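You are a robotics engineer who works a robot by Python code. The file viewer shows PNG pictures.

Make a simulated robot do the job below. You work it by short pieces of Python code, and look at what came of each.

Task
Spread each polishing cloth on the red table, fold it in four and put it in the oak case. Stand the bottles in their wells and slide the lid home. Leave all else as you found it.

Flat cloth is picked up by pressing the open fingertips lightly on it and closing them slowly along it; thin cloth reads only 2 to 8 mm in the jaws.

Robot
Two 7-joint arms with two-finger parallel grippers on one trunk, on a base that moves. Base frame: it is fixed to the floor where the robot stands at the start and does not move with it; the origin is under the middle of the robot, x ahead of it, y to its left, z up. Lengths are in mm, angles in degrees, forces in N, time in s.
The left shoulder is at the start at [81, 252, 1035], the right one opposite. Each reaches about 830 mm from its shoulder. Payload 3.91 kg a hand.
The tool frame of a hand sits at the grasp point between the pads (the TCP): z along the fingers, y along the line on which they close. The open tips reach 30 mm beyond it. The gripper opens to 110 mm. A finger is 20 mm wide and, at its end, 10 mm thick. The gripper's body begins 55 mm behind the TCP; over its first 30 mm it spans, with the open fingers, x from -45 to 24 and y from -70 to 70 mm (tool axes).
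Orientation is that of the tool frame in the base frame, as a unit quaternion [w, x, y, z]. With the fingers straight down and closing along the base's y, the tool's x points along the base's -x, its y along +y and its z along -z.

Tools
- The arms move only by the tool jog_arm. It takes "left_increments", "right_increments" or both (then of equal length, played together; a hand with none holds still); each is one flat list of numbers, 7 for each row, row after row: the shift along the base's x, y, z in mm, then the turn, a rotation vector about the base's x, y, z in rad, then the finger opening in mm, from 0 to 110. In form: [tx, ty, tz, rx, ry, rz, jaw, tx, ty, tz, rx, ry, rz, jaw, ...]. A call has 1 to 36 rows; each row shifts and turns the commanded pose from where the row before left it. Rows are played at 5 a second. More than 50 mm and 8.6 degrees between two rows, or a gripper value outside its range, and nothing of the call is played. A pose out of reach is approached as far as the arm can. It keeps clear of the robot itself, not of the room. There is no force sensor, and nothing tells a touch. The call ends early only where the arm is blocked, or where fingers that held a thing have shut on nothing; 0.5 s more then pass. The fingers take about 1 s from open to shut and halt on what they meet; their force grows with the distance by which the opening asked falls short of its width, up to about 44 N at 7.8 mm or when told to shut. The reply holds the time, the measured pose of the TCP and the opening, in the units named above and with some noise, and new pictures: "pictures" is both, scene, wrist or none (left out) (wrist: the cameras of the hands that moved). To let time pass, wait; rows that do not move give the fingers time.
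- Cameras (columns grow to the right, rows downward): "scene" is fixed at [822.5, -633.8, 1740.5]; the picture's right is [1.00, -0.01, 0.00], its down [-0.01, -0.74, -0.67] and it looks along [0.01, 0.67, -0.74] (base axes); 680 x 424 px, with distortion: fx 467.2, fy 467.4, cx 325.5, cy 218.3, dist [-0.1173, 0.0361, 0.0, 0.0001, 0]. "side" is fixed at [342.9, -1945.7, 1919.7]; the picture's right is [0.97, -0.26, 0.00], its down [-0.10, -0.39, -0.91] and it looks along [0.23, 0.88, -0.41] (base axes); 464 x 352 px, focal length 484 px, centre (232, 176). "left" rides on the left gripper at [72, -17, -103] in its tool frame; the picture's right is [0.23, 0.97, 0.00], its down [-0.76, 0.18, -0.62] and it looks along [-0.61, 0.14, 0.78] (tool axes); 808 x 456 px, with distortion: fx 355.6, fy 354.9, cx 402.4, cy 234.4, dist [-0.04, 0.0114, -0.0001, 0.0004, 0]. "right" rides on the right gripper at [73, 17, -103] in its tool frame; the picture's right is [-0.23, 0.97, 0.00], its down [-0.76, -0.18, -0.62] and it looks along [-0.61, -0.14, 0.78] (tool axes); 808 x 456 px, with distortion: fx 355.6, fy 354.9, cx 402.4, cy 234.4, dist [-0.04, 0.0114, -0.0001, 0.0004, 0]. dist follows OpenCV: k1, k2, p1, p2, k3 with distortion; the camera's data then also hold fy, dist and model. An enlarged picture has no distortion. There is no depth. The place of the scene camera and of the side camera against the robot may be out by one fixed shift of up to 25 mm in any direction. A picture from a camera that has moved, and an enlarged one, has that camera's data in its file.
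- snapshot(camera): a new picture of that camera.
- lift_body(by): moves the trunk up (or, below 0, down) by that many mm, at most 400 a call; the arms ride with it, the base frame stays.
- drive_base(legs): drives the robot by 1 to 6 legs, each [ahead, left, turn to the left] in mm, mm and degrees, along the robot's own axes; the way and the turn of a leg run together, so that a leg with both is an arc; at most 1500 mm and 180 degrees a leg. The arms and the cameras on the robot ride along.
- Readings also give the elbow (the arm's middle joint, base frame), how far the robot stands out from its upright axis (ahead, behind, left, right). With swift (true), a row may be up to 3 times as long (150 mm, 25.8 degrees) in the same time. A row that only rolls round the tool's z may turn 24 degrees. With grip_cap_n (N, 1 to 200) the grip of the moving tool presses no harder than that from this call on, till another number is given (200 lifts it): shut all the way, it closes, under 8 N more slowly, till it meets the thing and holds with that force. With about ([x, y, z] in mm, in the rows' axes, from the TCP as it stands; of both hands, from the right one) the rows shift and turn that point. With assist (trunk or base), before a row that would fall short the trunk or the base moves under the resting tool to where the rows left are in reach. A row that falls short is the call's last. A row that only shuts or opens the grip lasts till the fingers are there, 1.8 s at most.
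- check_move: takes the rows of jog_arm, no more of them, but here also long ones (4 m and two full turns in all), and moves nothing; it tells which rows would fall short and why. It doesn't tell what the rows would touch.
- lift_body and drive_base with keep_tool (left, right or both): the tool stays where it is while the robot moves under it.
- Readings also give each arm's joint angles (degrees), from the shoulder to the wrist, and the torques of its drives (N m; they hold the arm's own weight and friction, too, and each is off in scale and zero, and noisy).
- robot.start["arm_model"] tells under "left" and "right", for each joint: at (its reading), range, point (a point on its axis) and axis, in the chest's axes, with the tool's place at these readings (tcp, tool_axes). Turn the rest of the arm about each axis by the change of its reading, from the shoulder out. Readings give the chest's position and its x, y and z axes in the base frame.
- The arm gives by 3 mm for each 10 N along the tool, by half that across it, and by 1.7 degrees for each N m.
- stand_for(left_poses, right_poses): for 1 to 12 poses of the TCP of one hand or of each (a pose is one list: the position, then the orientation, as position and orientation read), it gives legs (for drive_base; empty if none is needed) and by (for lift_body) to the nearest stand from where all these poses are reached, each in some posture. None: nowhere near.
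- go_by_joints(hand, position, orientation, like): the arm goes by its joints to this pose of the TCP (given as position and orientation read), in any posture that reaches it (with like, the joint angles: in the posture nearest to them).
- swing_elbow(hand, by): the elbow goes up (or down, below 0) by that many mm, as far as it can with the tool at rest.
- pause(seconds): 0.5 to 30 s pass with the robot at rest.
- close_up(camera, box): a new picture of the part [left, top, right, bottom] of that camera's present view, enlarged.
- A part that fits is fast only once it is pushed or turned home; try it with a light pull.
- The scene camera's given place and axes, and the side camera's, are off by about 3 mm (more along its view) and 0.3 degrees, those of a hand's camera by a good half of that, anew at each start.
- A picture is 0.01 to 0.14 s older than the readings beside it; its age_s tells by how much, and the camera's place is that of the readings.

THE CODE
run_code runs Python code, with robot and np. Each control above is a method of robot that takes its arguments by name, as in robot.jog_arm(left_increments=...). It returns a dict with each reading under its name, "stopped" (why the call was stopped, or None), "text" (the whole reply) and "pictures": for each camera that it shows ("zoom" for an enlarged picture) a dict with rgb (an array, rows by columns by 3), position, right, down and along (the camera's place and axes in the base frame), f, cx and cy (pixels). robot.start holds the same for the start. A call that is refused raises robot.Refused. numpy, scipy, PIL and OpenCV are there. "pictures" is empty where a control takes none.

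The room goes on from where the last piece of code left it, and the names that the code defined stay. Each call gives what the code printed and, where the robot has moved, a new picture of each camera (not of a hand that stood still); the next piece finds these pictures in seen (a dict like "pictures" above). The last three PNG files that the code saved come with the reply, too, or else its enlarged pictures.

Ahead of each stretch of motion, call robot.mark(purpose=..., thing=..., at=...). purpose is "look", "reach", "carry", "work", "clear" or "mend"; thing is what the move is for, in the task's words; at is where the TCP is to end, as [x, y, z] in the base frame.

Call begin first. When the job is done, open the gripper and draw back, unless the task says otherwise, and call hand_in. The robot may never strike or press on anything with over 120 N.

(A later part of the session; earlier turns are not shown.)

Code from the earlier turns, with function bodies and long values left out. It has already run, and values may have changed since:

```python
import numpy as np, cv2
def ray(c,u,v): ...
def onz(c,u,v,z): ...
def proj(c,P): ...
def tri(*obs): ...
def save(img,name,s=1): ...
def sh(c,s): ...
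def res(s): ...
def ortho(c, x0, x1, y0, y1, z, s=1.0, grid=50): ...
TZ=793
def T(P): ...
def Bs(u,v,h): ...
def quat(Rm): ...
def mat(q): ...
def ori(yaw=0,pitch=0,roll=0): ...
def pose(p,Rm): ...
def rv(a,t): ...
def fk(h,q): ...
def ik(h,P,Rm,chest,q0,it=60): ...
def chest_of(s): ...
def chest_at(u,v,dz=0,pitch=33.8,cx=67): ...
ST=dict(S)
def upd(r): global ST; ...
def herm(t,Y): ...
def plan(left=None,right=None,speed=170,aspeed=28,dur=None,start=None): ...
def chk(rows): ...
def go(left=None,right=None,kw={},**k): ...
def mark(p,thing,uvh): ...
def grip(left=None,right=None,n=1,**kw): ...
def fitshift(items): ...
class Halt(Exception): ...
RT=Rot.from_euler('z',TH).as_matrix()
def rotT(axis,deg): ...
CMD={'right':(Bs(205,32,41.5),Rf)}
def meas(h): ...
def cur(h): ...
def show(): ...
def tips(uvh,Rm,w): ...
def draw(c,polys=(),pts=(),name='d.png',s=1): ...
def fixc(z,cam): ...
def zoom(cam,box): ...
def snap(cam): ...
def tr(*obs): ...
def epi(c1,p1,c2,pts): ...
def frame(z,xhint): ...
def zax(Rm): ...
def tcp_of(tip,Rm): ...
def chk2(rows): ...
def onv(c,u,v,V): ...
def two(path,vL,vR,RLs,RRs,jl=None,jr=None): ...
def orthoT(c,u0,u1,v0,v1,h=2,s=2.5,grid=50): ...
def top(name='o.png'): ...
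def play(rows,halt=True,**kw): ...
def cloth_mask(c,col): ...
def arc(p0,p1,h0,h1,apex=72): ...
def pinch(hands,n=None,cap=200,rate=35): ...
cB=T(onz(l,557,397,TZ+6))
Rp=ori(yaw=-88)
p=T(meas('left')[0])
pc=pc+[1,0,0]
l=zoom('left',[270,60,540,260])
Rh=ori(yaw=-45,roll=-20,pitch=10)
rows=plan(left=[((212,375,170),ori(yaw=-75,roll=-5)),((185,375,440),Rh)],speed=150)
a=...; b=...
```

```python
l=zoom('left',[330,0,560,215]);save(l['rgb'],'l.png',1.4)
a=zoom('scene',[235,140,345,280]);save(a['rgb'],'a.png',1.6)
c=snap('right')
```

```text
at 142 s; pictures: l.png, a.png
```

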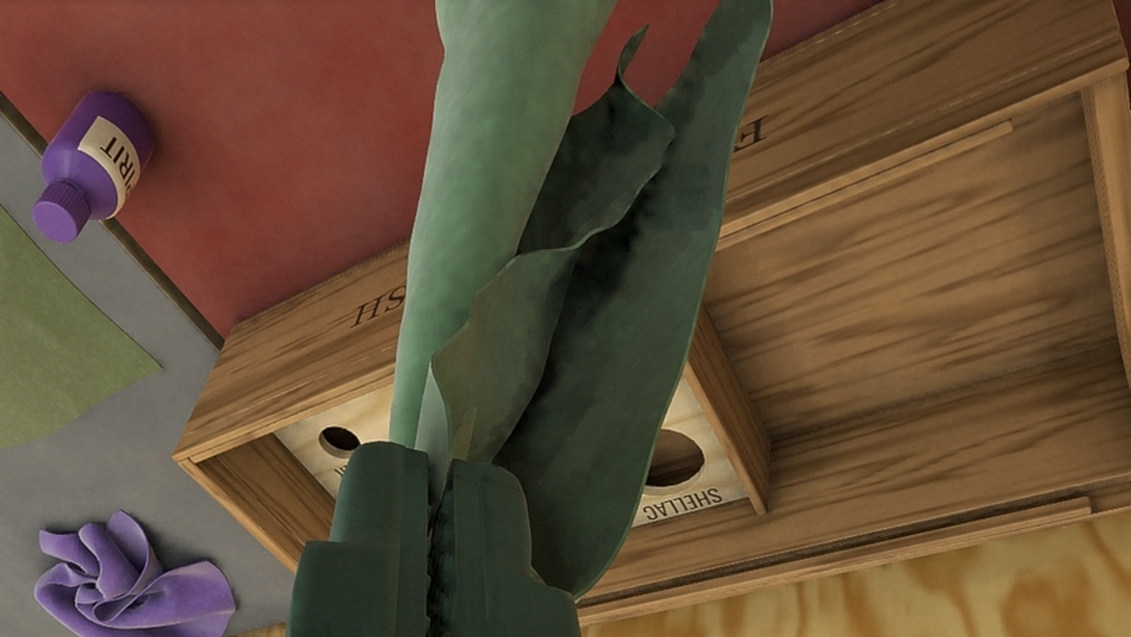

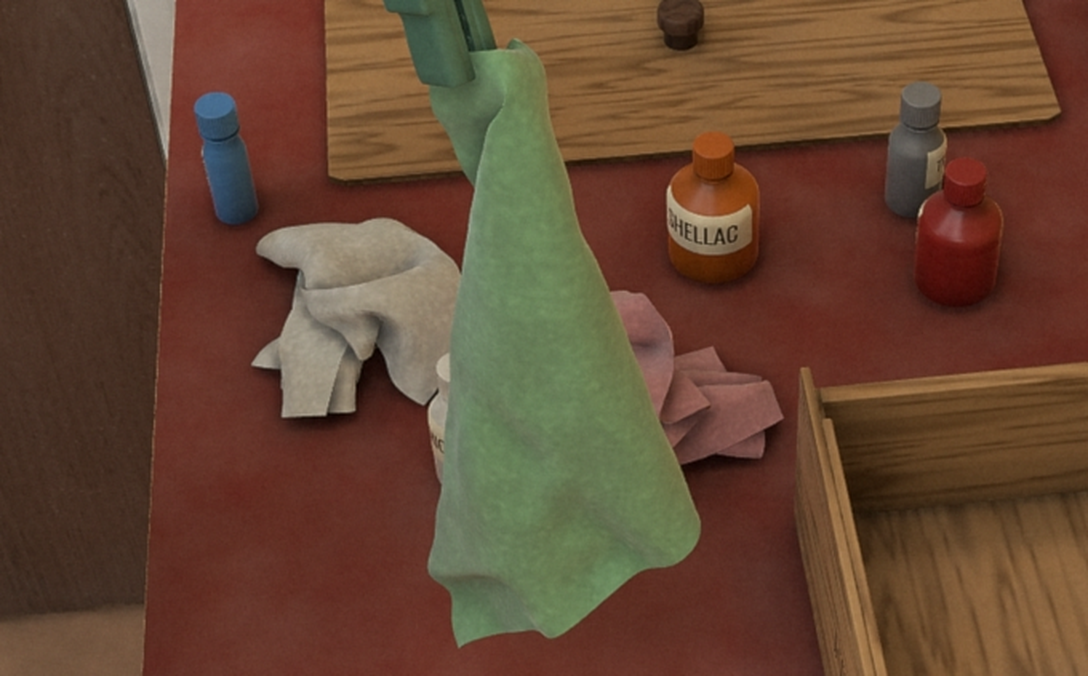

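```python
for hh in (160,200,250,300): print(hh,T(onz(l,770/1.4,5,TZ+hh)),T(onz(l,715/1.4,5,TZ+hh)),T(onz(l,645/1.4,28/1.4,TZ+hh)))
p,Rm=meas('left');print(T(p+30*Rm[:,2]))
print([l for l in ST['text'].split('\n') if 'allow' in l])
```

```text
160 [251. 387. 160.] [243.3 372.9 160. ] [238.6 352.2 160. ]
200 [234.7 393.7 200. ] [227.9 381.3 200. ] [223.8 362.9 200. ]
250 [214.4 402.1 250. ] [208.7 391.7 250. ] [205.2 376.2 250. ]
300 [194.1 410.6 300. ] [189.4 402.1 300. ] [186.7 389.6 300. ]
[189.9 364.8 411.1]
["left joints allow a turn about the tool's z of: [210.0, -130.0]"]
at 142 s; pictures: none, as the robot has not moved
```

```python
Rh=ori(yaw=-160,roll=-12,pitch=0)
rows=plan(left=[((175,385,450),Rh)],aspeed=34)
if chk2(rows):
    play(rows);upd(robot.pause(seconds=0.8));show()
    a=zoom('scene',[200,130,370,300]);b=zoom('side',[165,120,245,210]);save(np.hstack([a['rgb'],cv2.resize(b['rgb'],(558,423))]),'a.png',1.2)
```

```text
21 every row is in reach
left uvh [175.1 385.  450.7] err [0.1 0.  0.7] z [-0.01, -0.21, -0.98] y [0.35, -0.92, 0.19] w 1.8 q [ 114.   29.  -68.  105.  109. -101.  -78.] elb [106.7 697.6 509.2] tq [15.8 -0.1  8.4 -2.9  0.   0.  -0.1]
right uvh [160.1   0.5 250. ] err [0.1 0.5 0. ] z [0.1, 0.92, -0.38] y [0.99, -0.11, -0.0] w 43.9 q [ 71.  84. -76. 108. -25.  56. -95.] elb [-137.3 -269.9  414. ] tq [ 8.9  7.4  8.6  1.9  0.8  0.2 -0.1]
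t 147.7 base [344.3, -129.1, 6.7] chest [-212.4  310.1  447.7] [0.97, 0.11, -0.23]
at 148 s; pictures: scene, left, side, a.png
```

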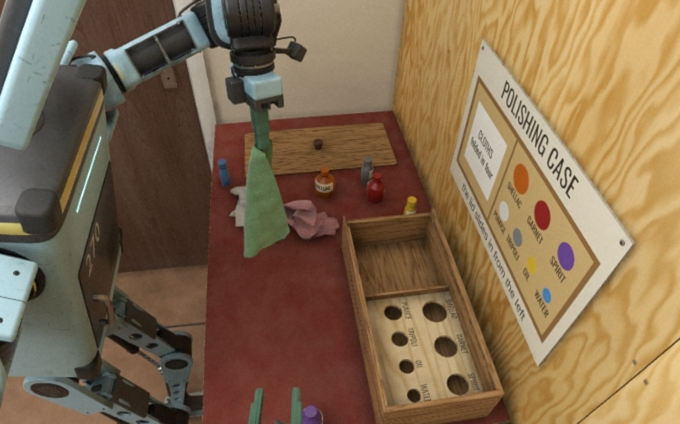

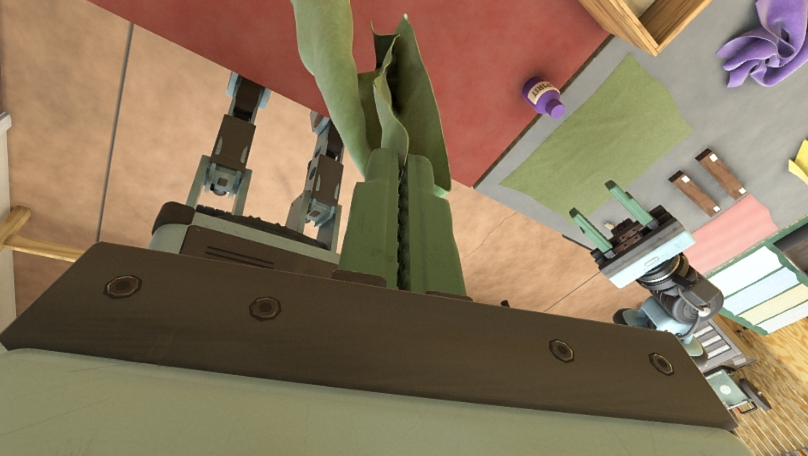

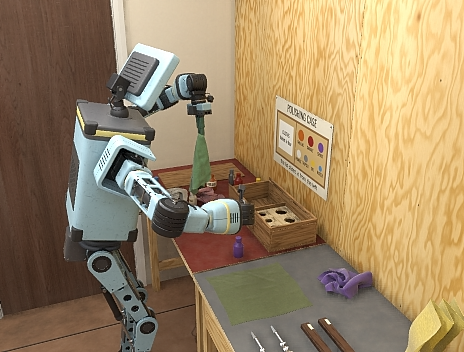

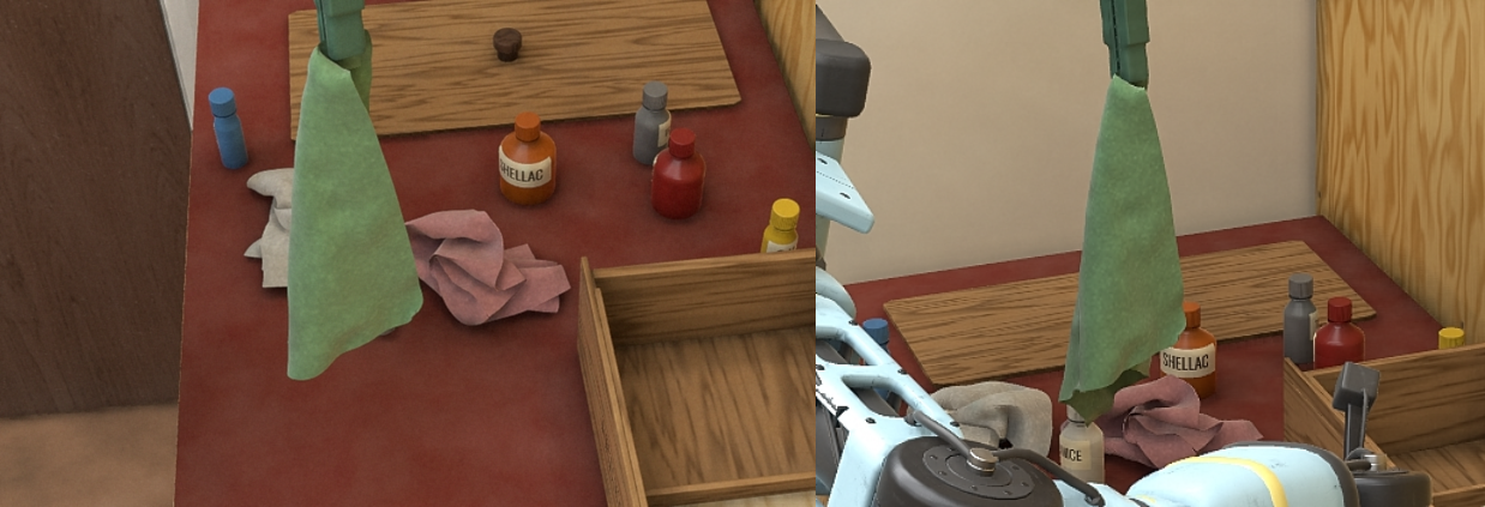

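```python
Bc=tr((a,421/1.2,317/1.2),(b,(1183/1.2-680)*464/558,327/1.2*352/423))
Rh=ori(yaw=-238,roll=-12,pitch=0)
Rs=frame([-0.35,0.92,-0.2],[0,0,1])
pre=np.array([200,342,Bc[2]+18])-zax(Rs)*100
rows=plan(left=[((175,385,450),Rh)],right=[(pre,Rs,44)],aspeed=32)
if chk2(rows):
    mark('mend','green polishing cloth',(200,342,Bc[2]+18))
    play(rows);upd(robot.pause(seconds=0.8));show()
    a=zoom('scene',[210,150,350,290]);b=zoom('side',[170,135,245,210]);c=zoom('right',[230,0,580,260]);l=zoom('left',[290,0,520,215])
    save(np.hstack([a['rgb'],b['rgb'][:,:] if False else np.pad(b['rgb'],((0,71),(0,0),(0,0)))]),'a.png');save(c['rgb'],'c.png');save(l['rgb'],'l.png')
```

```text
[202.2 341.1 226. ] [3.7, 3.7]
14 every row is in reach
left uvh [175.2 384.9 449.8] err [ 0.2 -0.1 -0.2] z [-0.0, -0.22, -0.98] y [-0.85, -0.51, 0.12] w 1.8 q [ 110.   28.  -63.  105.  106. -104. -155.] elb [112.8 690.8 491. ] tq [15.9 -0.7  8.2 -2.3  0.   0.  -0.1]
right uvh [234.4 250.3 264.1] err [-0.5 -0.1  0.2] z [-0.35, 0.92, -0.2] y [0.93, 0.36, 0.0] w 43.9 q [ 81.  38. -79.  84. -28.  64. -90.] elb [  66.8 -122.3  339. ] tq [17.6  2.2  8.7  3.   0.9  0.1 -0.1]
t 151.7 base [344.3, -129.1, 6.7] chest [-212.2  310.   447.3] [0.97, 0.11, -0.23]
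at 152 s; pictures: scene, right, left, side, a.png, c.png, l.png
```

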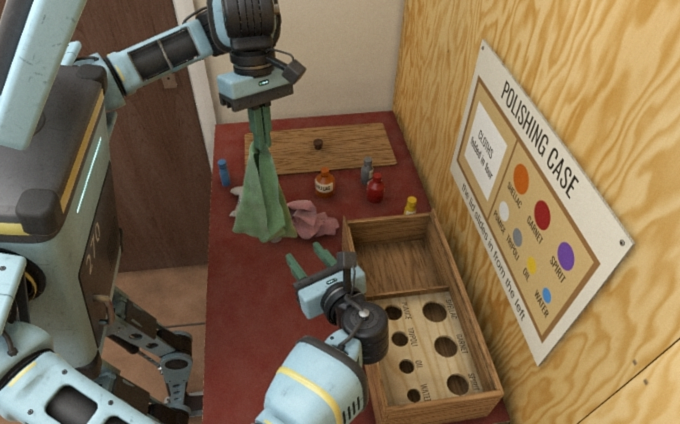

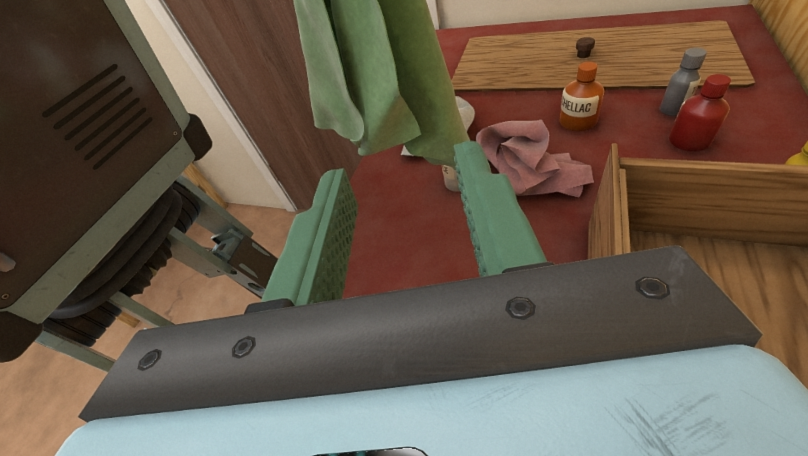

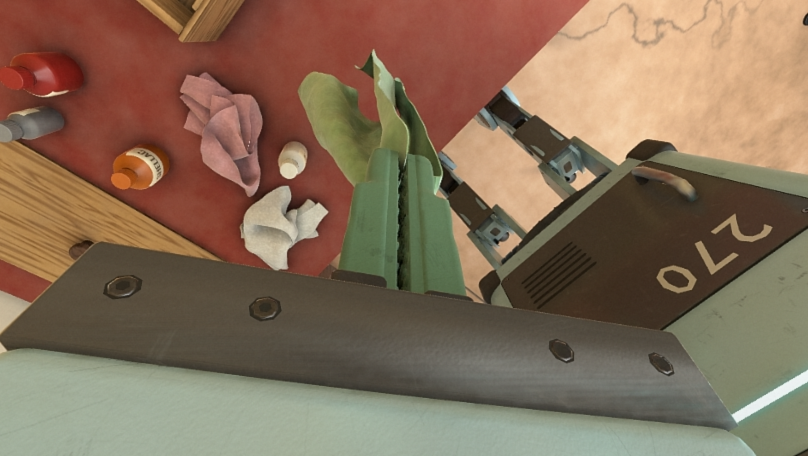

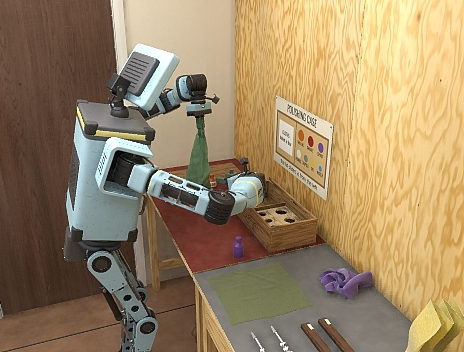

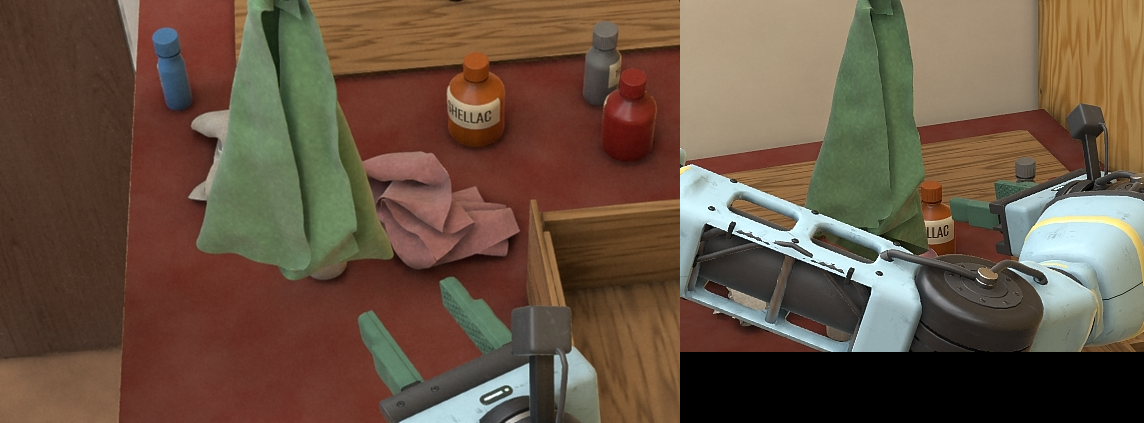

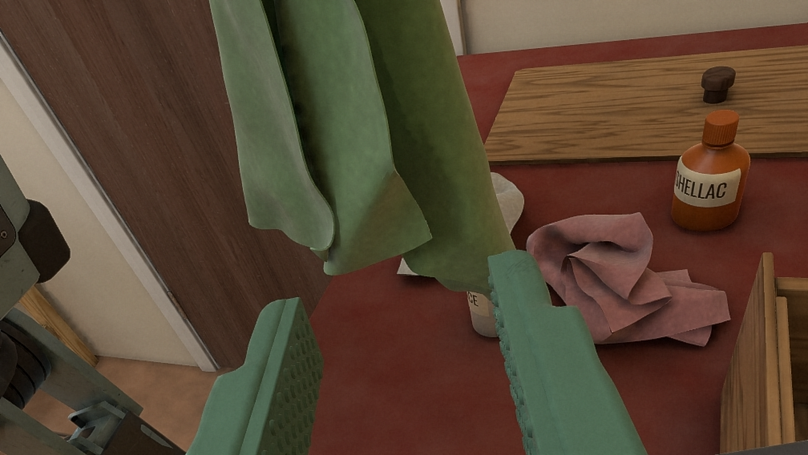

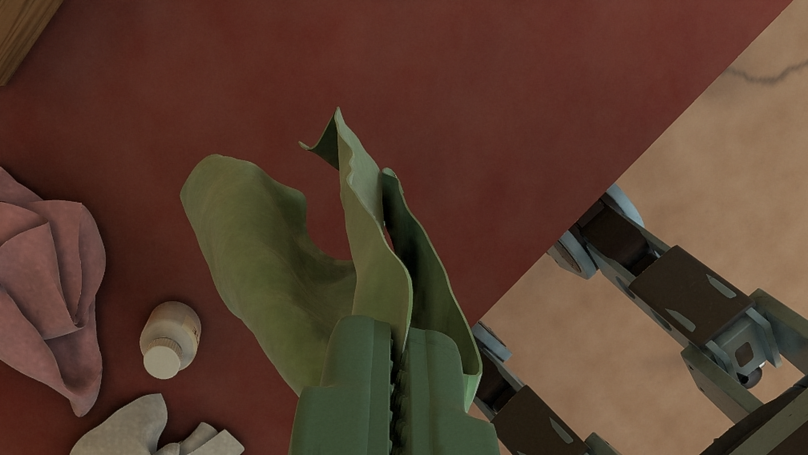

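```python
c=zoom('right',[300,40,470,190]);l=zoom('left',[330,30,440,130]);a=zoom('scene',[235,195,305,255])
save(c['rgb'],'c.png');save(l['rgb'],'l.png');save(a['rgb'],'a.png')
```

```text
at 152 s; pictures: c.png, l.png, a.png
```

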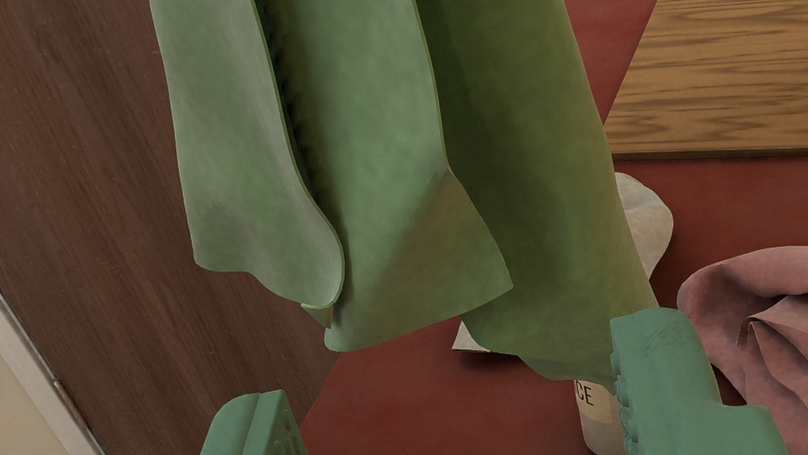

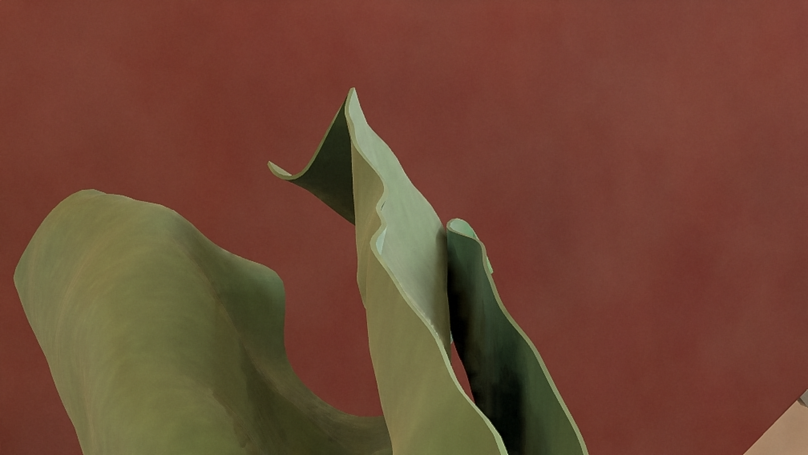

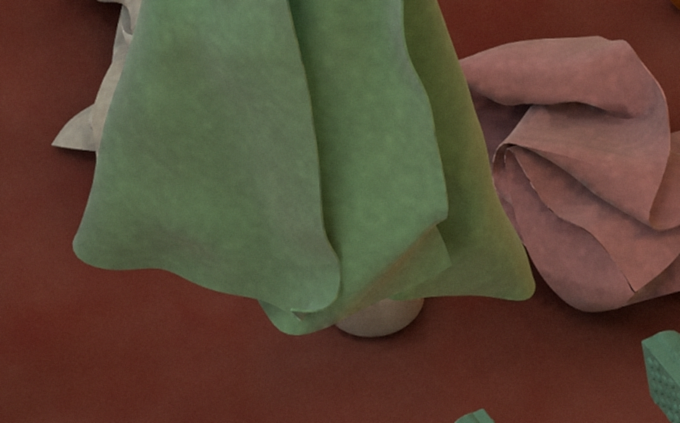

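```python
tA=tr((c,513,287),(l,268,163));tr((c,513,287),(a,450,263))
kA=tr((c,449,167),(l,352,89));tr((c,449,167),(a,447,217))
bA=tr((c,333,349),(a,290,334))
tD=tr((c,302,305),(a,291,312))
print(np.linalg.norm(tA-kA),np.linalg.norm(tA-bA));n=np.cross(kA-tA,bA-tA);print(np.round(n/np.linalg.norm(n),2).tolist())
tr((c,630,345),(a,530,295))
```

```text
[200.  364.1 214.4] [0.9, 0.9]
[200.4 358.3 217. ] [1.4, 1.4]
[200.5 344.3 255.7] [0.4, 0.4]
[200.8 340.4 256.9] [1.3, 1.3]
[153.4 351.2 202.8] [2.2, 2.2]
[155.4 343.4 221.9] [2.3, 2.3]
45.79673539376263 49.68274302760784
[0.34, -0.85, -0.41]
[223.2 360.7 198.4] [2.8, 2.8]
at 152 s; pictures: none, as the robot has not moved
```

```python
print(T(onz(l,447,232,TZ+262)),T(onz(l,368,125,TZ+266)))
Rs=frame([-0.5,0.85,-0.12],[0,0,1])
e=np.array([199,344,267.]);g=e-zax(Rs)*8
go(right=[(g-zax(Rs)*45,Rs,30),(g,Rs,30)],speed=70)
c=zoom('right',[280,60,520,240]);save(c['rgb'],'c0.png')
l=zoom('left',[300,10,480,150]);save(l['rgb'],'l.png');show()
```

```text
[174.4 349.6 262. ] [196.3 346.9 266. ]
left uvh [175.1 385.  449.9] err [ 0.1 -0.  -0.1] z [-0.0, -0.22, -0.98] y [-0.85, -0.51, 0.12] w 1.8 q [ 110.   28.  -63.  105.  106. -104. -155.] elb [112.8 690.8 491. ] tq [15.7 -0.4  8.2 -2.5 -0.1  0.1 -0.1]
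right uvh [203.2 336.7 267.5] err [ 0.2 -0.4 -0.5] z [-0.5, 0.85, -0.12] y [0.86, 0.51, -0.01] w 29.9 q [ 80.  25. -80.  80. -26.  66. -91.] elb [ 96.  -56.6 323. ] tq [18.  -0.3  8.6  3.2  0.9  0.1 -0.2]
t 154.0 base [344.3, -129.1, 6.7] chest [-211.8  310.   446.8] [0.97, 0.11, -0.23]
at 154 s; pictures: scene, right, side, c0.png, l.png
```

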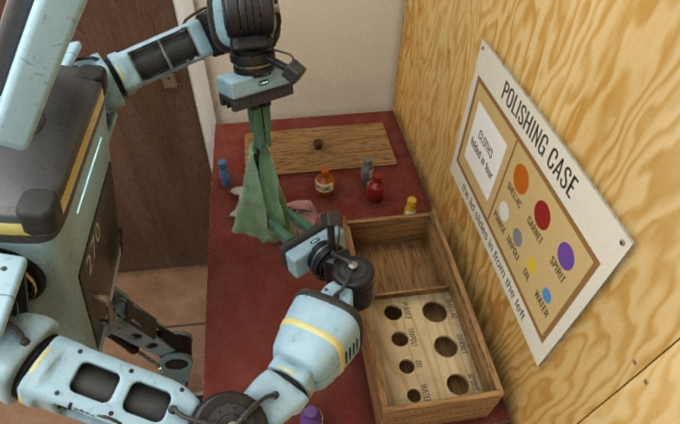

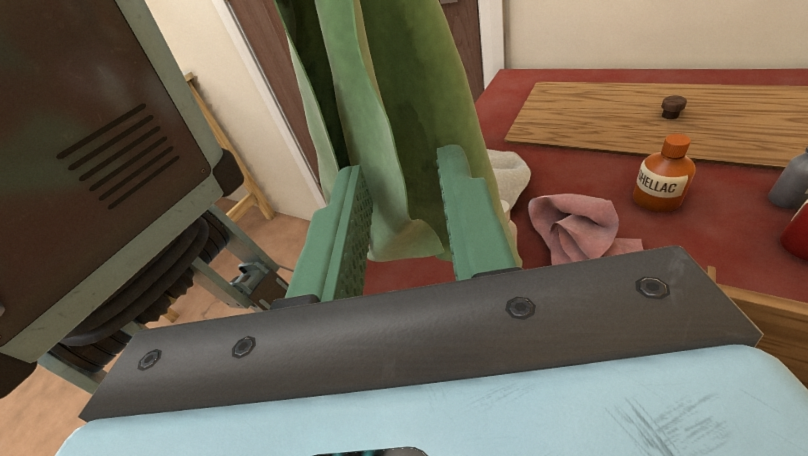

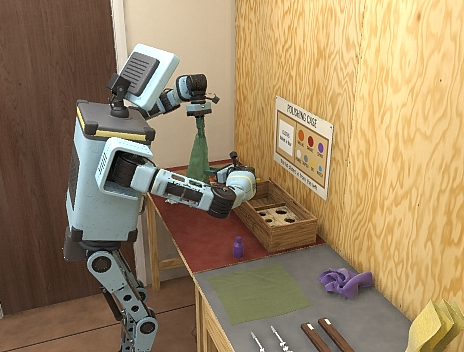

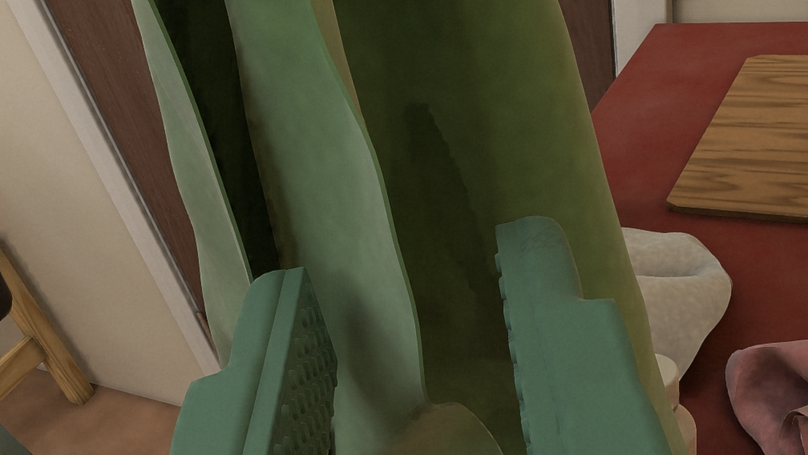

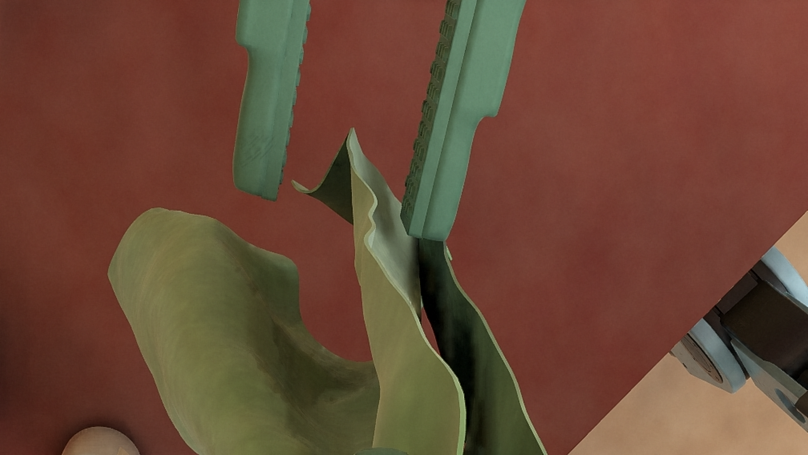

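```python
le=[(445,240),(452,268),(465,292),(490,322),(510,360),(530,405),(548,455)]
for p in [(165,40),(200,140),(225,210),(247,275)]: print(p,epi(c,p,l,le))
p,Rm=meas('right');print(T(p+Rm@[0,-20,30]),T(p+Rm@[0,20,30]))
a=zoom('scene',[225,170,315,255]);save(a['rgb'],'a.png',1.3)
```

```text
(165, 40) (array([168.1, 351.9, 311.9]), 0.0, array([463.9, 290. ]))
(200, 140) (array([167.6, 351. , 297.6]), 0.0, array([457.5, 278.2]))
(225, 210) (array([167.4, 350.2, 286.1]), 0.0, array([452.4, 268.8]))
(247, 275) (array([168.1, 348.3, 275.2]), 0.0, array([448.4, 253.8]))
[170.8 352.2 264. ] [205.3 372.5 263.8]
at 154 s; pictures: a.png
```

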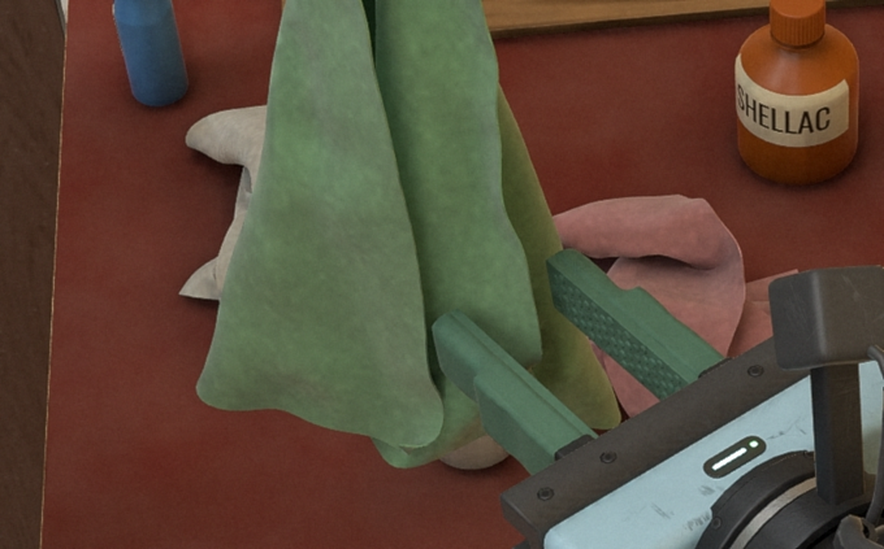

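```python
p=T(cur('right')[0]);Ro=cur('right')[1]
Rs=frame([-0.72,0.68,-0.1],[0,0,1]);yv=RT.T@Rs[:,1]
e=np.array([167.5,349,274.]);g=e-9*yv-zax(Rs)*9
rows=plan(right=[(p-zax(Ro)*38,None,28),(g-zax(Rs)*48,Rs,24),(g,Rs,24),(g+[0,-3,-30],Rs,24)],speed=[70,70,50,40])
if chk2(rows):
    play(rows)
    c=zoom('right',[280,60,520,240]);save(c['rgb'],'c0.png')
    l=zoom('left',[320,10,500,150]);save(l['rgb'],'l.png');show()
    a=zoom('scene',[225,170,315,255]);save(a['rgb'],'a.png')
```

```text
15 every row is in reach
left uvh [175.1 385.  449.9] err [ 0.1 -0.  -0.1] z [-0.0, -0.22, -0.98] y [-0.85, -0.51, 0.12] w 1.8 q [ 110.   28.  -63.  105.  106. -104. -155.] elb [112.8 690.8 491. ] tq [15.7 -0.1  7.9 -2.5 -0.   0.1 -0.2]
right uvh [168.5 333.4 244.6] err [ 0.6  0.1 -0.3] z [-0.72, 0.68, -0.1] y [0.69, 0.73, -0.0] w 23.9 q [ 79.  19. -82.  73. -27.  83. -96.] elb [102.9 -23.3 311.1] tq [18.2 -0.5  8.   3.4  1.   0.3 -0.2]
t 157.4 base [344.3, -129.1, 6.7] chest [-211.8  310.   446.8] [0.97, 0.11, -0.23]
at 158 s; pictures: scene, right, side, c0.png, l.png, a.png
```

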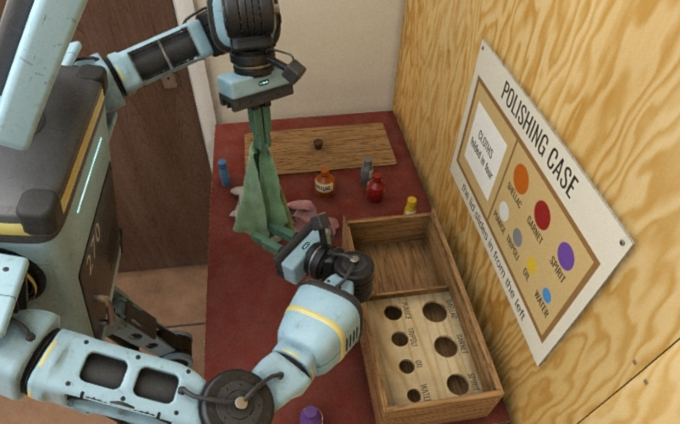

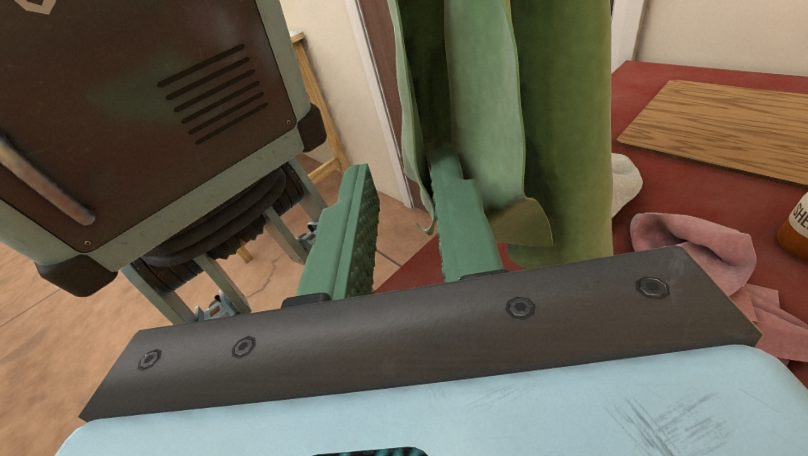

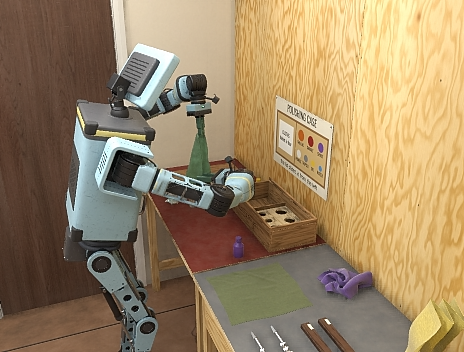

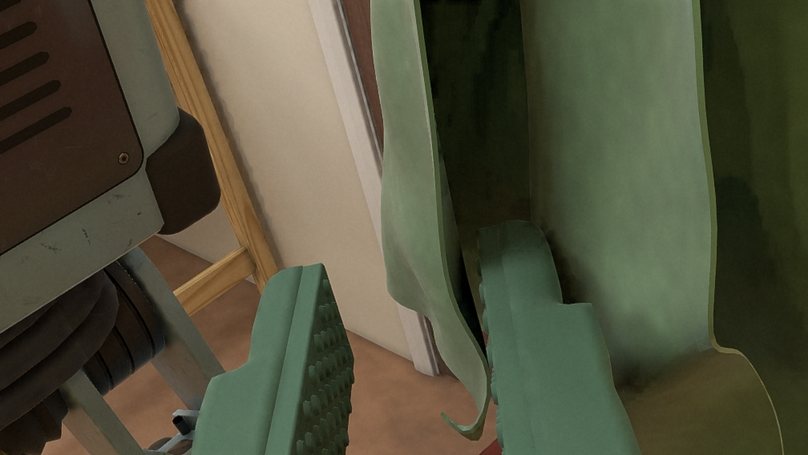

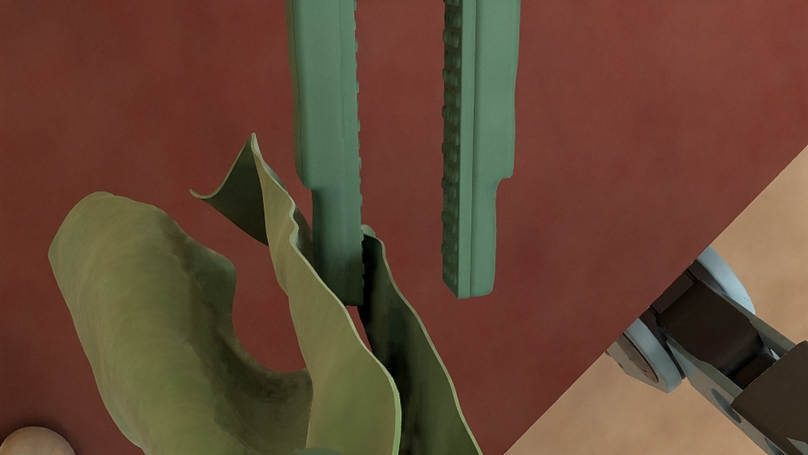

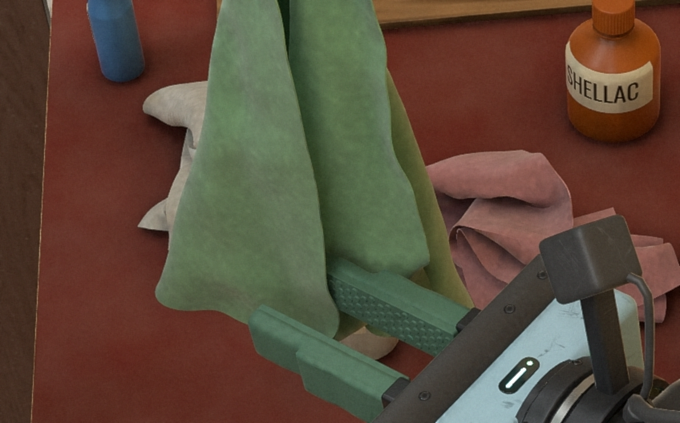

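```python
grip(right=0,grip_cap_n=200);show()
Lc=snap('left');p,Rm=meas('left')
for uv in[(98,243),(683,330)]:
    o,d_=ray(Lc,*uv);ot=Rm.T@(o-p);dt=Rm.T@d_;print('housing corner',ot+dt*(-55-ot[2])/dt[2])
def lay(path,vL,vR,pit,rolL,rolR,dL=(0,0),yawL=-90):
    return dict(left=[(tcp_of((u+du,vL,h+dh),ori(yaw=yawL,roll=-r,pitch=p)),ori(yaw=yawL,roll=-r,pitch=p)) for (u,h),p,r,(du,dh) in zip(path,pit,rolL,dL)],
                right=[(tcp_of((u,vR,h),ori(yaw=-90,roll=r,pitch=p)),ori(yaw=-90,roll=r,pitch=p)) for (u,h),p,r in zip(path,pit,rolR)])
W1_=lay([(110,310)],415,200,[-5],[18],[22],[(0,-18)])
rows1=plan(**W1_,aspeed=36);chk2(rows1)
Wall=lay([(110,310),(22,280),(35,232),(135,138),(222,56),(258,19)],415,200,[-5,-18,-18,-12,-4,0],[18,18,18,12,4,0],[22,22,22,18,14,12],[(0,-18),(0,-18),(0,-18),(-10,-10),(-16,-5),(-20,-8)])
chk(plan(**Wall,aspeed=36))
```

```text
left uvh [175.2 385.  449.8] err [ 0.2  0.  -0.2] z [-0.0, -0.22, -0.98] y [-0.85, -0.52, 0.12] w 1.8 q [ 110.   28.  -63.  105.  106. -104. -155.] elb [112.8 690.8 491. ] tq [15.7 -0.5  8.1 -2.4 -0.   0.1 -0.1]
right uvh [168.2 333.3 244.9] err [-0.3 -0.1  0.3] z [-0.72, 0.68, -0.1] y [0.69, 0.73, -0.0] w 1.8 q [ 79.  19. -82.  73. -27.  83. -96.] elb [102.9 -23.3 311.1] tq [18.6 -0.6  8.1  3.3  1.   0.2 -0.1]
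t 158.6 base [344.3, -129.1, 6.7] chest [-211.7  310.   446.8] [0.97, 0.11, -0.23]
housing corner [ 20.7 -58.9 -55. ]
housing corner [ 22.7  62.8 -55. ]
27 every row is in reach
39 rows: every row is in reach
at 159 s; pictures: scene, right, side
```

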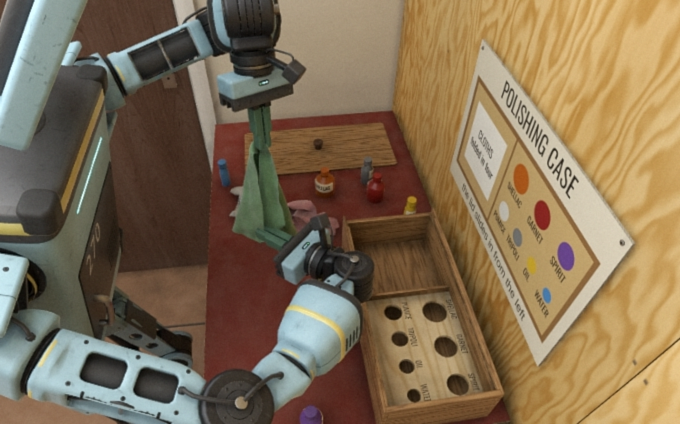

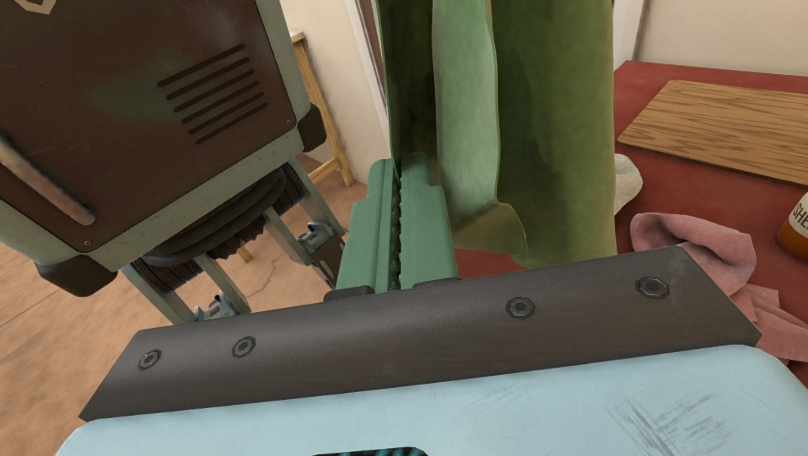

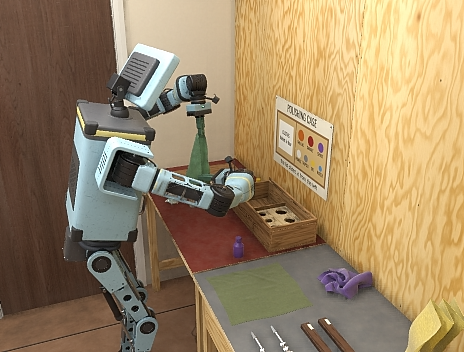

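```python
W1_=lay([(25,295)],415,200,[-18],[18],[22],[(0,-18)])
rows1=plan(**W1_,aspeed=36)
if chk2(rows1):
    mark('mend','green polishing cloth',(35,307,315))
    play(rows1);show()
    a=zoom('scene',[150,170,330,350]);b=zoom('side',[150,150,240,250])
```

```text
27 every row is in reach
left uvh [ 33.6 423.2 304.5] err [-0.5 -0.9  0.4] z [-0.31, -0.3, -0.9] y [0.95, -0.05, -0.3] w 1.8 q [110.  48. -90. 136. 116. -73.  -5.] elb [ 53.9 787.7 470. ] tq [11.9 -0.4  6.8 -2.4  0.2 -0.3  0. ]
right uvh [ 33.5 189.6 321.4] err [-0.5  0.7  0. ] z [-0.3, 0.37, -0.88] y [0.95, 0.06, -0.3] w 1.8 q [ 124.   50. -103.  136.  -56.   64.  -14.] elb [  26.5 -181.1  520.2] tq [11.9 -1.   7.1 -0.5  0.2  0.1 -0.1]
t 165.4 base [344.3, -129.1, 6.7] chest [-211.9  310.2  447. ] [0.97, 0.11, -0.23]
at 166 s; pictures: scene, right, left, side, 262_zoom.png, 263_zoom.png
```

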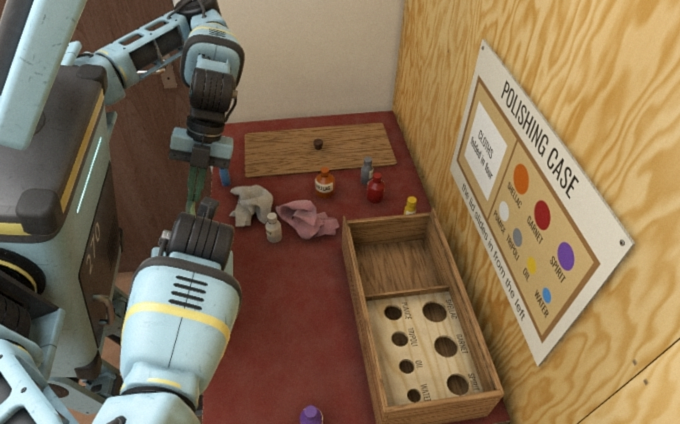

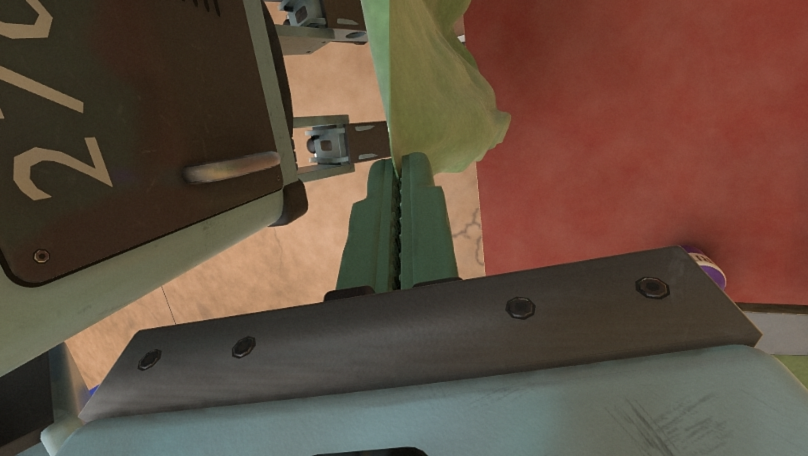

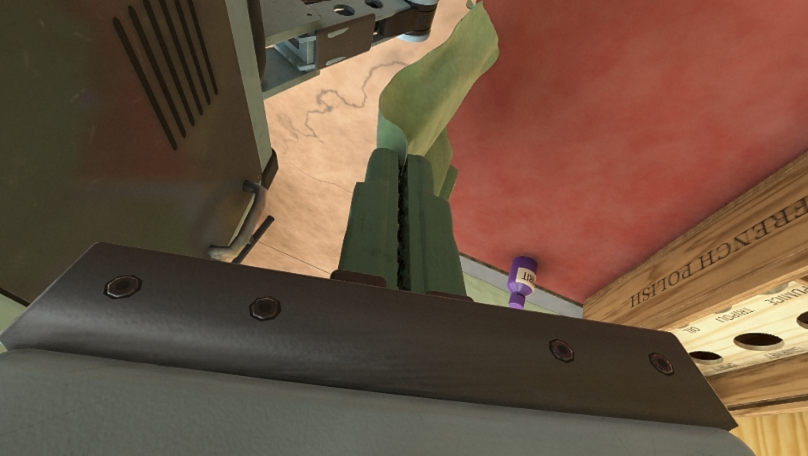

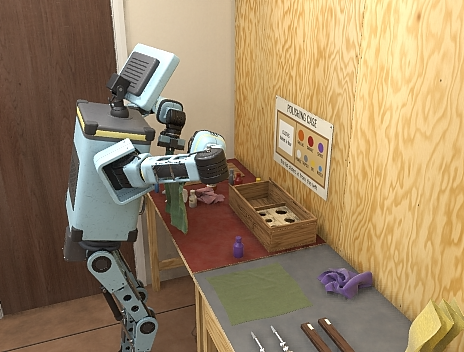

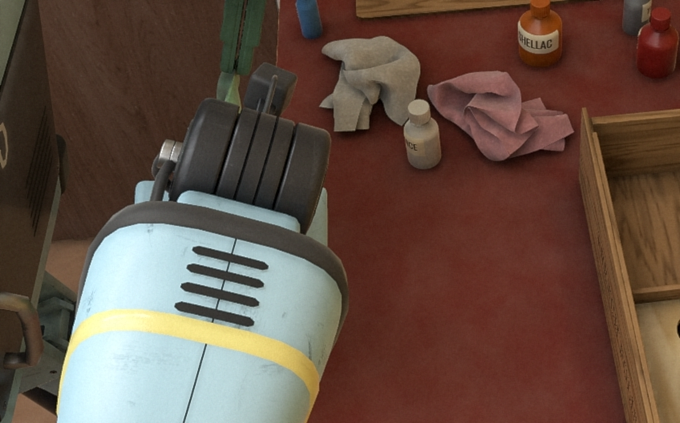

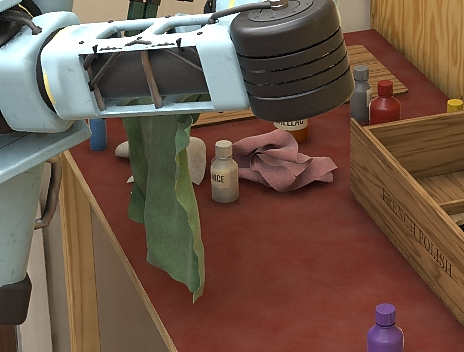

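```python
mark('work','green polishing cloth',(248,307,45))
upd(robot.drive_base(legs=[[-60,0,0]]));CMD.clear();show()
u0=T(meas('right')[0])[0]-9
W=lay([(u0+2,205),(60,135),(180,55),(256,19)],415,200,[-18,-15,-8,0],[18,14,6,0],[22,20,15,12],[(0,-18),(-8,-14),(-16,-6),(-20,-7)])
rows=plan(**W,speed=[110,120,120,80])
if chk2(rows):
    play(rows);show()
    a=top()
```

```text
left uvh [-25.8 423.9 304.1] err  z [-0.31, -0.3, -0.9] y [0.95, -0.05, -0.31] w 1.8 q [110.  48. -90. 136. 116. -73.  -5.] elb [ -6.3 787.9 470.1] tq [11.9 -0.5  7.3 -2.2  0.4 -0.4 -0.1]
right uvh [-26.4 189.7 321.3] err  z [-0.31, 0.37, -0.88] y [0.95, 0.06, -0.3] w 1.8 q [ 124.   50. -103.  136.  -56.   64.  -14.] elb [ -34.9 -180.6  519.9] tq [12.3 -0.9  7.3 -0.6  0.4  0.2 -0.1]
t 167.8 base [282.3, -134.9, 6.5] chest [-271.7  310.5  447.1] [0.97, 0.11, -0.23]
20 every row is in reach
left uvh [234.5 414.4  42.9] err [-1.5 -0.6  0.9] z [0.0, -0.0, -1.0] y [1.0, -0.0, 0.0] w 1.8 q [  90.   18. -107.   73.   84.  -66.  -32.] elb [ 63.1 637.4 360.1] tq [19.4 -0.2  7.5 -0.9 -0.1 -0.3 -0.1]
right uvh [254.6 193.8  48.9] err [-1.4  0.1  0.6] z [0.01, 0.21, -0.98] y [1.0, 0.0, 0.01] w 1.8 q [  95.   20. -115.   70.  -79.   52.  -45.] elb [ 59.2 -34.9 382.2] tq [19.9  1.3  7.2  0.4 -0.1 -0.1 -0.1]
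t 172.6 base [282.0, -134.9, 6.5] chest [-273.6  310.4  447.3] [0.97, 0.11, -0.23]
at 173 s; pictures: scene, right, left, side, o.png
```

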